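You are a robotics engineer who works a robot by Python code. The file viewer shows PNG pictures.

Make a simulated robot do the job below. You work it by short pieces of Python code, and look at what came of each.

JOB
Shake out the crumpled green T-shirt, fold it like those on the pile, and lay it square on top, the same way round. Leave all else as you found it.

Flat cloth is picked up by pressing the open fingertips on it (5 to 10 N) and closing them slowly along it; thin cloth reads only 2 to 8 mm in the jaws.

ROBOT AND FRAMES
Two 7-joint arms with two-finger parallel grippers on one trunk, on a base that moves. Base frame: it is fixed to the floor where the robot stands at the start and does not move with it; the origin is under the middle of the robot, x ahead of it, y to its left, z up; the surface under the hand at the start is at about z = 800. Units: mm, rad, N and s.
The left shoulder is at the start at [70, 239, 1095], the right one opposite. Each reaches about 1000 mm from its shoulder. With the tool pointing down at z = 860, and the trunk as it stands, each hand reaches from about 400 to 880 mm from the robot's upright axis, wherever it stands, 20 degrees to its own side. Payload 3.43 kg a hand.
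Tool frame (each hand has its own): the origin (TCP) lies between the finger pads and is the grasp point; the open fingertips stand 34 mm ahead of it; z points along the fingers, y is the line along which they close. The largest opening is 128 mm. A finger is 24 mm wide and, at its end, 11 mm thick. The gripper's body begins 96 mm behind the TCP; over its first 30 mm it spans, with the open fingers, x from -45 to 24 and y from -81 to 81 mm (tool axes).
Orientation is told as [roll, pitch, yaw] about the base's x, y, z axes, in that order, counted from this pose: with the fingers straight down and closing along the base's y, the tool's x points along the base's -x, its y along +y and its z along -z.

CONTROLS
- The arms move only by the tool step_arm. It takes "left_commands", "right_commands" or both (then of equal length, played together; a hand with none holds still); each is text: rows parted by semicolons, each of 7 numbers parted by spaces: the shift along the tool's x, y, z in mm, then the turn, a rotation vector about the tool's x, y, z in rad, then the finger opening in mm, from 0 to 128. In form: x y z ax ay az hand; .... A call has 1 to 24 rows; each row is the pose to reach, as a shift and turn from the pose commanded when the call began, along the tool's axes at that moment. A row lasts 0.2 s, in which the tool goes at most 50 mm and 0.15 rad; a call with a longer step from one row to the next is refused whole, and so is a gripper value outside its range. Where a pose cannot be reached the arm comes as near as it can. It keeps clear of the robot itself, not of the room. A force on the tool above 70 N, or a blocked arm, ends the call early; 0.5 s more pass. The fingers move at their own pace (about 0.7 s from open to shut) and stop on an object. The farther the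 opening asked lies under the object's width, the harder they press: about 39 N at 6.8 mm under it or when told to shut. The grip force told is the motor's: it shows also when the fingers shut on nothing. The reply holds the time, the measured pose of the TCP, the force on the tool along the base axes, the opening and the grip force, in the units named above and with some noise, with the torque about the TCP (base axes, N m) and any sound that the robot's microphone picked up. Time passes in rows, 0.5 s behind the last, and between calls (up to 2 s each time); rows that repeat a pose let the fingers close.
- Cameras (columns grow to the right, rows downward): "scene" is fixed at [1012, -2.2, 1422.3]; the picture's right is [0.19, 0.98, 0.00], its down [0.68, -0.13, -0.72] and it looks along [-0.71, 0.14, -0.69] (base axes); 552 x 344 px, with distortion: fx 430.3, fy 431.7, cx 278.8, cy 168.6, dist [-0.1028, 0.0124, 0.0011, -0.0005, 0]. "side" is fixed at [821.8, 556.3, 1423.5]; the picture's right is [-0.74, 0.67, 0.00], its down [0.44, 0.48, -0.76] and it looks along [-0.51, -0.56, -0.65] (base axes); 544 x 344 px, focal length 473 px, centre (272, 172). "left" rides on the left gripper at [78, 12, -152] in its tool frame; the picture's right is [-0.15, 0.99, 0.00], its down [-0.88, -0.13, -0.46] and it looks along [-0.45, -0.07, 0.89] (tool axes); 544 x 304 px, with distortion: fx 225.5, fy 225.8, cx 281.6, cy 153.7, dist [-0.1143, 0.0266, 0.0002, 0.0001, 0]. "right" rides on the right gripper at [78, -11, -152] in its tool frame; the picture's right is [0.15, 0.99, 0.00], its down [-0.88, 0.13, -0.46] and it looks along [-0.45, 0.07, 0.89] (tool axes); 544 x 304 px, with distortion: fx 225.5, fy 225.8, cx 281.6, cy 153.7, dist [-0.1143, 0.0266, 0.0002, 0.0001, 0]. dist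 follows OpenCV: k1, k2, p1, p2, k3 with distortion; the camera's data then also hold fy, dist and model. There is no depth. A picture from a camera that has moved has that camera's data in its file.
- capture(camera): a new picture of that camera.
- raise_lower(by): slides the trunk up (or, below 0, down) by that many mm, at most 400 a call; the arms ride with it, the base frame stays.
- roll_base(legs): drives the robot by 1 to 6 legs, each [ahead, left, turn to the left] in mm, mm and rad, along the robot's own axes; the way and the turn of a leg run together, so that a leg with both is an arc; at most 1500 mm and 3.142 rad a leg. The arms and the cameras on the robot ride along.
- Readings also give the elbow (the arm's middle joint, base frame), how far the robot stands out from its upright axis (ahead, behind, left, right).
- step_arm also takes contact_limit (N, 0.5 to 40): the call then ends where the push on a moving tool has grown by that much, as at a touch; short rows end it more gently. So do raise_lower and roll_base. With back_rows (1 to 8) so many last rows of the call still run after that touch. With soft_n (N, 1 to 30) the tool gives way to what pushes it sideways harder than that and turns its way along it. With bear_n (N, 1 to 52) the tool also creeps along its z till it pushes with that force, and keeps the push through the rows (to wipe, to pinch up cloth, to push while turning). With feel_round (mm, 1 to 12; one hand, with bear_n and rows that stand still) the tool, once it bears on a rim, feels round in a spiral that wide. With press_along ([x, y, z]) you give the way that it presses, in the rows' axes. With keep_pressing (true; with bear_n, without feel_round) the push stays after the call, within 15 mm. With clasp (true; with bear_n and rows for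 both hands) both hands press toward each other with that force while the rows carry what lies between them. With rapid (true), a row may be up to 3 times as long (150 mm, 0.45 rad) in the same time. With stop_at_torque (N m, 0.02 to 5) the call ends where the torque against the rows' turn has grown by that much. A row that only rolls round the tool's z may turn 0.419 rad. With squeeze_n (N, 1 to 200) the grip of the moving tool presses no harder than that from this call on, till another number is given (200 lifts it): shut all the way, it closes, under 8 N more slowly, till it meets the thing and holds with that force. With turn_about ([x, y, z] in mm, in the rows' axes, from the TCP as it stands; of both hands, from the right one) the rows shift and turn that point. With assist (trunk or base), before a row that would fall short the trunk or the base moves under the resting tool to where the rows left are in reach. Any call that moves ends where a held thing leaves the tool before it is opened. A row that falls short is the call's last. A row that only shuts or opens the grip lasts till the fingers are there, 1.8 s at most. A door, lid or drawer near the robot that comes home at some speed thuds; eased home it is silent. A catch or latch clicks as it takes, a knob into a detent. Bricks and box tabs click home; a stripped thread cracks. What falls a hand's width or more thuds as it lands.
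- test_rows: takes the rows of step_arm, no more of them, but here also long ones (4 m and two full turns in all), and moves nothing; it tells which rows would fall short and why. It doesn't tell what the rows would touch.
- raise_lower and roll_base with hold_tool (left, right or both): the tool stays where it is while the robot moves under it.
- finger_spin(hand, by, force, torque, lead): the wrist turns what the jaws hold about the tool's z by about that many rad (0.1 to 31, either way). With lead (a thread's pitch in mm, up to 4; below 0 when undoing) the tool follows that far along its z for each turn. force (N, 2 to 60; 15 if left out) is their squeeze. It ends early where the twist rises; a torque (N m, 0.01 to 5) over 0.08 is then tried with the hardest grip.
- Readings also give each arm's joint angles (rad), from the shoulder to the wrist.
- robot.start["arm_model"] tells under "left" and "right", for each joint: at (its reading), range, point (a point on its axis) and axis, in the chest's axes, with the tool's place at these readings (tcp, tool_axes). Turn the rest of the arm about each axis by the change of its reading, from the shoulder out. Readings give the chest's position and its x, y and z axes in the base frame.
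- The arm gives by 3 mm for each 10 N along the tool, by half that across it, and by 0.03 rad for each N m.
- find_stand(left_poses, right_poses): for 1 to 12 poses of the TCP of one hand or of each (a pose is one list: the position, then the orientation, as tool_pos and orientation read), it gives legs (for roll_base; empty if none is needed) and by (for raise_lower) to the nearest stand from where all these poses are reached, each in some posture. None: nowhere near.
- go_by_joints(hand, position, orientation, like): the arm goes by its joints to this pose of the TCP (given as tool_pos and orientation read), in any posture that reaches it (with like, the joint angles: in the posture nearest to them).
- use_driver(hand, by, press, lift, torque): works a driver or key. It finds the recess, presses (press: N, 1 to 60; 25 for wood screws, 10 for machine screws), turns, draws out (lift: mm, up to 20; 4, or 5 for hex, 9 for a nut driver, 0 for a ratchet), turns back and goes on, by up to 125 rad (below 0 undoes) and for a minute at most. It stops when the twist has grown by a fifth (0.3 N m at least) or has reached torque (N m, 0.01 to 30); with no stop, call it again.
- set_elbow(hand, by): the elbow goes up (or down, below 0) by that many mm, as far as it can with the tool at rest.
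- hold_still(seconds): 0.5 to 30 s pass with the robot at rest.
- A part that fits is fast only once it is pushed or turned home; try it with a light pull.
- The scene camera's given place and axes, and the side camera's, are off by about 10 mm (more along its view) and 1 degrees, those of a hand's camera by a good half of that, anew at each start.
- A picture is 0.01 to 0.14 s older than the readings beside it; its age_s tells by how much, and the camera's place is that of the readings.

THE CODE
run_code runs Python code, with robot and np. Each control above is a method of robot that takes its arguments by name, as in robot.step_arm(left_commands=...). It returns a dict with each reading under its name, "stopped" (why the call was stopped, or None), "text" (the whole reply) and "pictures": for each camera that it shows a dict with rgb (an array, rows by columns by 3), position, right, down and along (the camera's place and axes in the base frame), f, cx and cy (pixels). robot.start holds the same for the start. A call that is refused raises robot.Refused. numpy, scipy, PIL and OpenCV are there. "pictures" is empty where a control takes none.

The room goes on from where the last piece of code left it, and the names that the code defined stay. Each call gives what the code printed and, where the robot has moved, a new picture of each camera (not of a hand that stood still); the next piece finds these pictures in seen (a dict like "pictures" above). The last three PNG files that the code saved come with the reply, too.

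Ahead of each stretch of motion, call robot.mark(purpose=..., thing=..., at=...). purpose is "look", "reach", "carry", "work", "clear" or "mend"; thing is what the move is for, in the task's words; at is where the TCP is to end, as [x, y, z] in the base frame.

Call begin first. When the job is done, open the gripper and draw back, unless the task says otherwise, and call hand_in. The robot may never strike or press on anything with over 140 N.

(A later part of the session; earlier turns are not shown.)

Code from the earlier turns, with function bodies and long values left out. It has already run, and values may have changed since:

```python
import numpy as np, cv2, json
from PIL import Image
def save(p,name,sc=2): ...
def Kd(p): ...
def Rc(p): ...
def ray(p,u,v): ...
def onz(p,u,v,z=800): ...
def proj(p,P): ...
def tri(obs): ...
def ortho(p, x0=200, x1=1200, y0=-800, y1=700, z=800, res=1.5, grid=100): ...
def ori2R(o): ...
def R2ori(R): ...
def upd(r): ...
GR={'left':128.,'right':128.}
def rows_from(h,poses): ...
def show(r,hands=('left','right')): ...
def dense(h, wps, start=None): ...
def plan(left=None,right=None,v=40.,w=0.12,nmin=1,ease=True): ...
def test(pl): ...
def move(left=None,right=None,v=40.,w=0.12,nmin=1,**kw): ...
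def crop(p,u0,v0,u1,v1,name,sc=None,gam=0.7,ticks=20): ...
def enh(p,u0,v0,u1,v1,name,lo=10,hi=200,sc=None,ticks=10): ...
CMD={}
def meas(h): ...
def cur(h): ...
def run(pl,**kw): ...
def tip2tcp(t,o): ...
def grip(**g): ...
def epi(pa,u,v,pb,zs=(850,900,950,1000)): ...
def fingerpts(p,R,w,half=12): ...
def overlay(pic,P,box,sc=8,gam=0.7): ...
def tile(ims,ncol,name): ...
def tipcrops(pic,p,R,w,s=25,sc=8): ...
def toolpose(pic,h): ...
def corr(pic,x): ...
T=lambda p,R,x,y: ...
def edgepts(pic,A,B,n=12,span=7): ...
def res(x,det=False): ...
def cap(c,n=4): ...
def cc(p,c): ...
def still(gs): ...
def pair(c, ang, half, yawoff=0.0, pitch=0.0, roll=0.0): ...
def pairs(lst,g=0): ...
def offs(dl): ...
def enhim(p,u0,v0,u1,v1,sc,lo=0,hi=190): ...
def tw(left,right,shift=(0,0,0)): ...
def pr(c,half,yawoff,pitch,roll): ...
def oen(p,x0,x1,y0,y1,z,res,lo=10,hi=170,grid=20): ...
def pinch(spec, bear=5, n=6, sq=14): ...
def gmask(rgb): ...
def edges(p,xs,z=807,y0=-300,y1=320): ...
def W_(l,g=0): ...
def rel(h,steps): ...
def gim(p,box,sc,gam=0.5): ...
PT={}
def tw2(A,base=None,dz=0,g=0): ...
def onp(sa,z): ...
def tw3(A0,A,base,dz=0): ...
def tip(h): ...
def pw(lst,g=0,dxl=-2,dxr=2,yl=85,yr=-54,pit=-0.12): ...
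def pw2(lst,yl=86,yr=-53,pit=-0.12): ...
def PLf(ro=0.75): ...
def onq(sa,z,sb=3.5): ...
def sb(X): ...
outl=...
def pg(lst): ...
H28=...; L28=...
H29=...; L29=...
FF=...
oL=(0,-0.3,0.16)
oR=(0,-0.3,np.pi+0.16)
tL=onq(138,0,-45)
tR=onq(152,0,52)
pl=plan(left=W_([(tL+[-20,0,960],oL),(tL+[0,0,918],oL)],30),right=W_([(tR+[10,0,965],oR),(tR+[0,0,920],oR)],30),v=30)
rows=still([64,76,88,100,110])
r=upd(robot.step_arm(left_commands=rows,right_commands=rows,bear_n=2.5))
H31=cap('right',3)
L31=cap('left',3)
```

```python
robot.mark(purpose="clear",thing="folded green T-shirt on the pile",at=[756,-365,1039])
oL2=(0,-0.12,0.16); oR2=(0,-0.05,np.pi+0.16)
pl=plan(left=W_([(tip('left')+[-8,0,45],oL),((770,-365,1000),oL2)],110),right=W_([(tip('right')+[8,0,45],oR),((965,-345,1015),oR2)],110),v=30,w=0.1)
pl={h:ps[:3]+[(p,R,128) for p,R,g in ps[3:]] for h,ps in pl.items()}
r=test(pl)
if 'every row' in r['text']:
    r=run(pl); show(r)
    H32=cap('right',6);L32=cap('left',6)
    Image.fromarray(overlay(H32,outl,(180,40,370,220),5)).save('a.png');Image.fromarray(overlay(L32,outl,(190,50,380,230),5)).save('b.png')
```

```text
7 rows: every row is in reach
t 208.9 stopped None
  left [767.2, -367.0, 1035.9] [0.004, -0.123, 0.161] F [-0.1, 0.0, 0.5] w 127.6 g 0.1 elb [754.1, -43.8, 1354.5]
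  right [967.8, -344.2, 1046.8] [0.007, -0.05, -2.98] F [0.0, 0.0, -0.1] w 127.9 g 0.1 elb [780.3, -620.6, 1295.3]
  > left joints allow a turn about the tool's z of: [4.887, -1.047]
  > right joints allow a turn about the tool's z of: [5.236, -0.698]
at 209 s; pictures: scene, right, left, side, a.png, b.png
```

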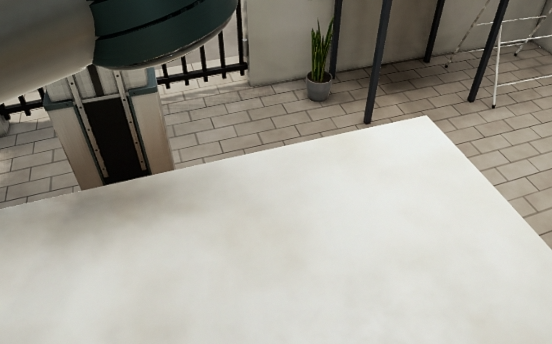

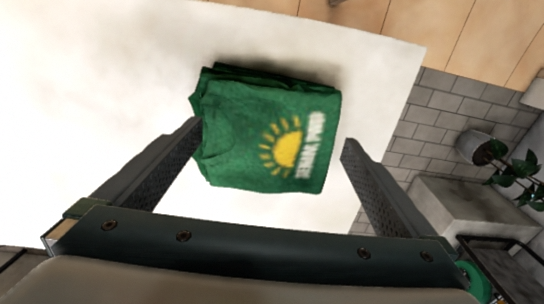

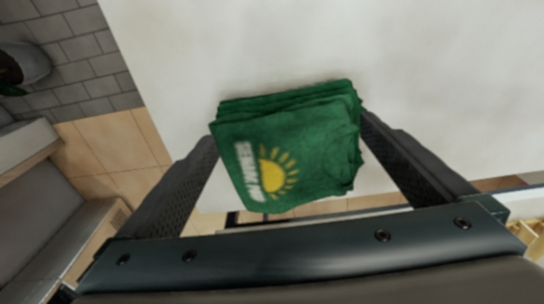

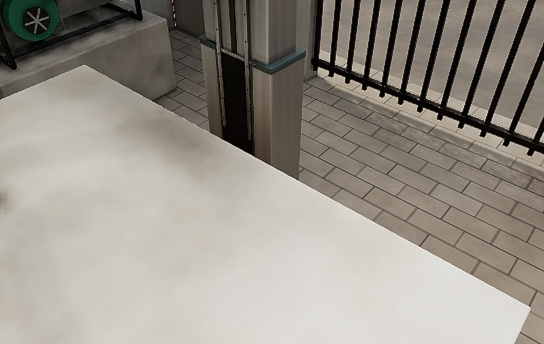

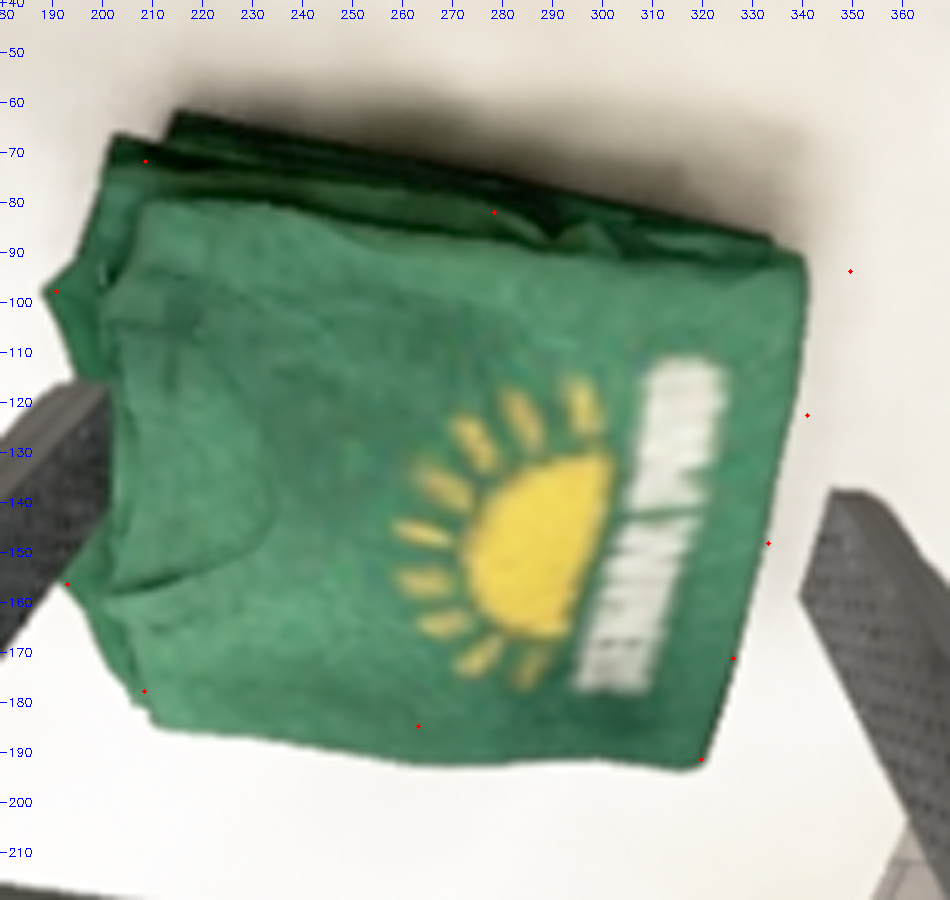

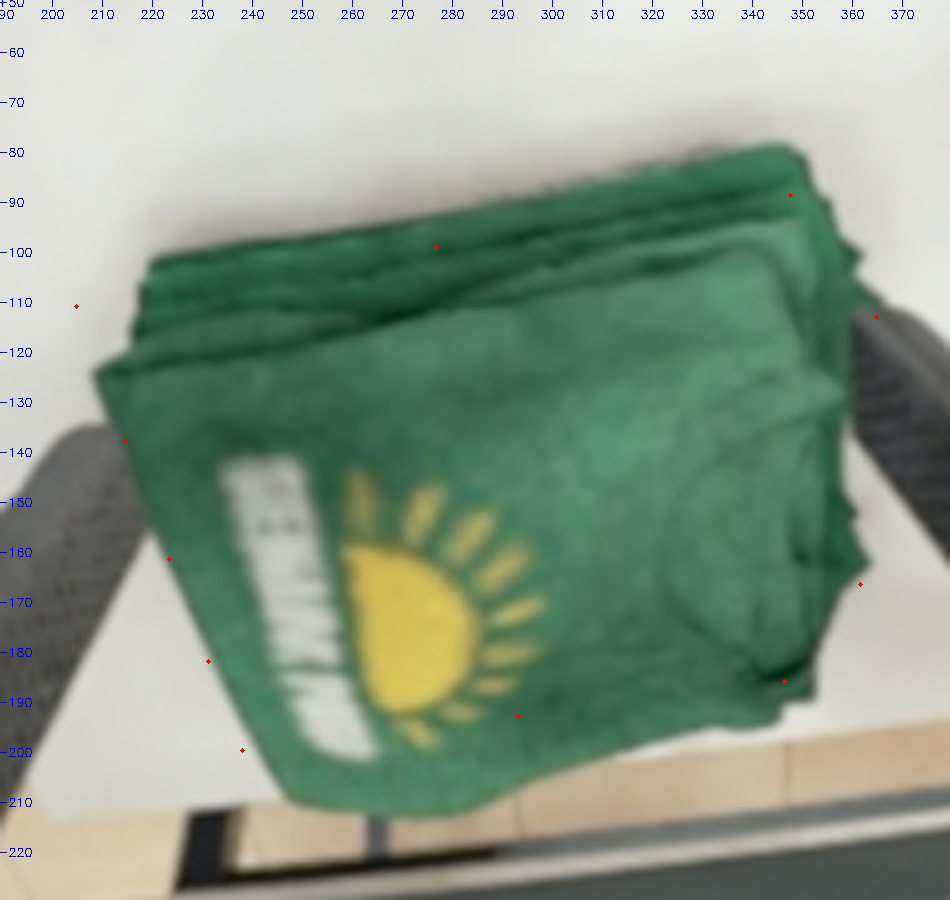

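```python
FF={'neck near':[(H32,200.5,158),(L32,359,128)],'neck far':[(H32,200,104),(L32,352,179)],'sh near':[(H32,210,184),(L32,342,100)],'sh far':[(H32,208,80),(L32,345,194)],
'text near top':[(H32,294.5,177.5),(L32,250,141)],'text near low':[(H32,309,178),(L32,234,142)],'text far top':[(H32,309,112),(L32,266,201)],'text far low':[(H32,325,113),(L32,253,199)],
'sun near':[(H32,293,166.5),(L32,258,158)],'sun far':[(H32,302,131),(L32,269,193)],'sun top':[(H32,273,151),(L32,285,175)],'collar front':[(H32,234,138),(L32,323,166)],
'fold near':[(H32,320,193),(L32,208,124)],'fold far':[(H32,340,92),(L32,247,210)],'pile neck far':[(H32,188,98),(L32,363.5,162)]}
Q={}
for k,v in FF.items():
    X,e=tri(v); Q[k]=sb(X); print(k,Q[k],e)
```

```text
neck near [ 17.6 -40.9 878.1] [2.4, 2.4]
neck far [ 23.8  55.  883.9] [1.0, 1.0]
sh near [ 38.8 -89.7 881.1] [2.3, 2.3]
sh far [ 34.9  90.5 882.9] [1.2, 1.2]
text near top [178.8 -49.6 886.3] [0.9, 0.9]
text near low [204.1 -49.6 882.5] [1.1, 1.1]
text far top [177.2  69.8 894.8] [0.1, 0.1]
text far low [201.5  69.4 886.7] [0.6, 0.6]
sun near [171.4 -23.1 894.4] [0.3, 0.3]
sun far [169.2  43.7 903.2] [2.7, 2.7]
sun top [135.2   6.8 906.3] [0.5, 0.5]
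collar front [ 74.9  11.6 891.2] [0.7, 0.7]
fold near [233.8 -83.3 877.7] [0.1, 0.1]
fold far [218.8 101.3 881.5] [1.8, 1.8]
pile neck far [ -6.5  49.7 849.5] [0.7, 0.7]
at 209 s; pictures: none, as the robot has not moved
```

```python
robot.mark(purpose="clear",thing="the pile with the folded green T-shirt",at=[490,-397,1036])
r=upd(robot.roll_base(legs=[[-280,0,0]])); CMD.clear(); show(r); print(r['robot x, y, heading'])
L33=cap('left',4); save(L33,'a.png')
```

```text
t 211.7 stopped None
  left [481.4, -394.0, 1034.2] [0.006, -0.124, 0.17] F [0.1, -0.1, 0.1] w 127.6 g 0.0 elb [466.1, -69.5, 1355.0]
  right [681.6, -370.5, 1047.1] [0.005, -0.052, -2.972] F [0.3, 0.9, -0.1] w 127.9 g 0.0 elb [499.6, -645.5, 1294.3]
[-1.5, -269.9, 0.112]
at 212 s; pictures: scene, right, left, side, a.png
```

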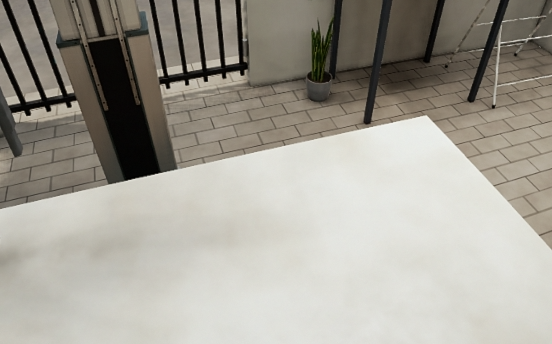

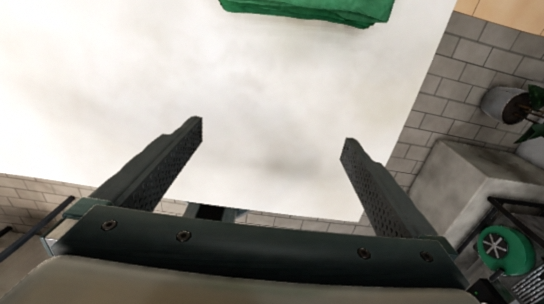

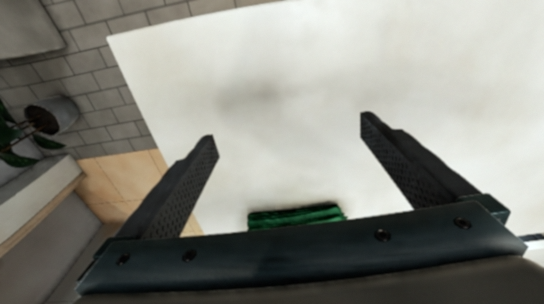

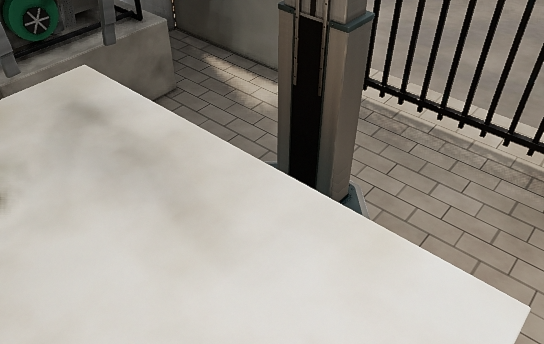

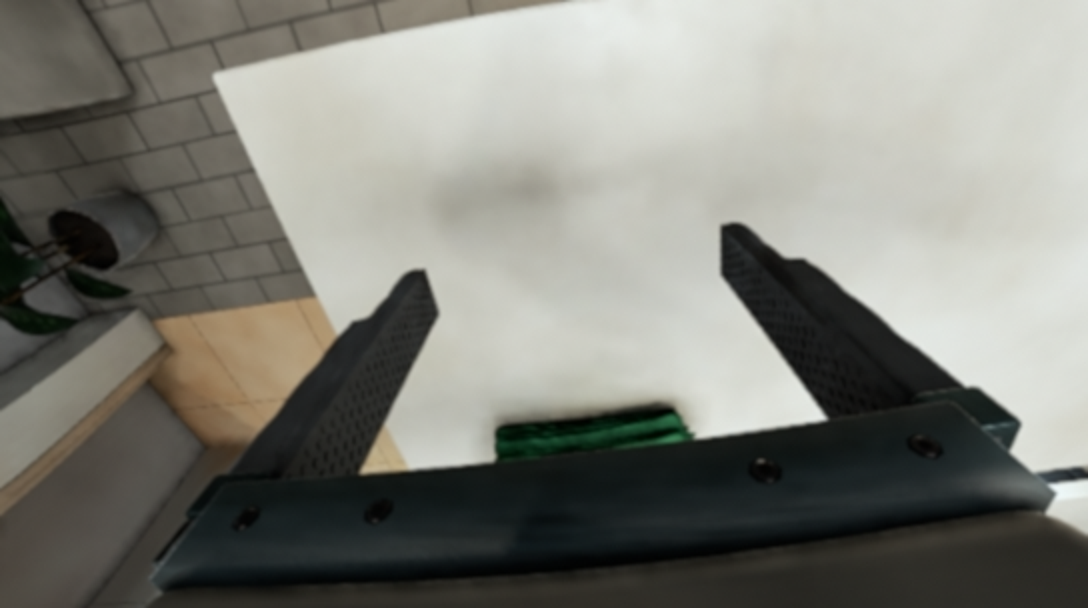

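Request:
hand_in()

```text
Handed in.
```

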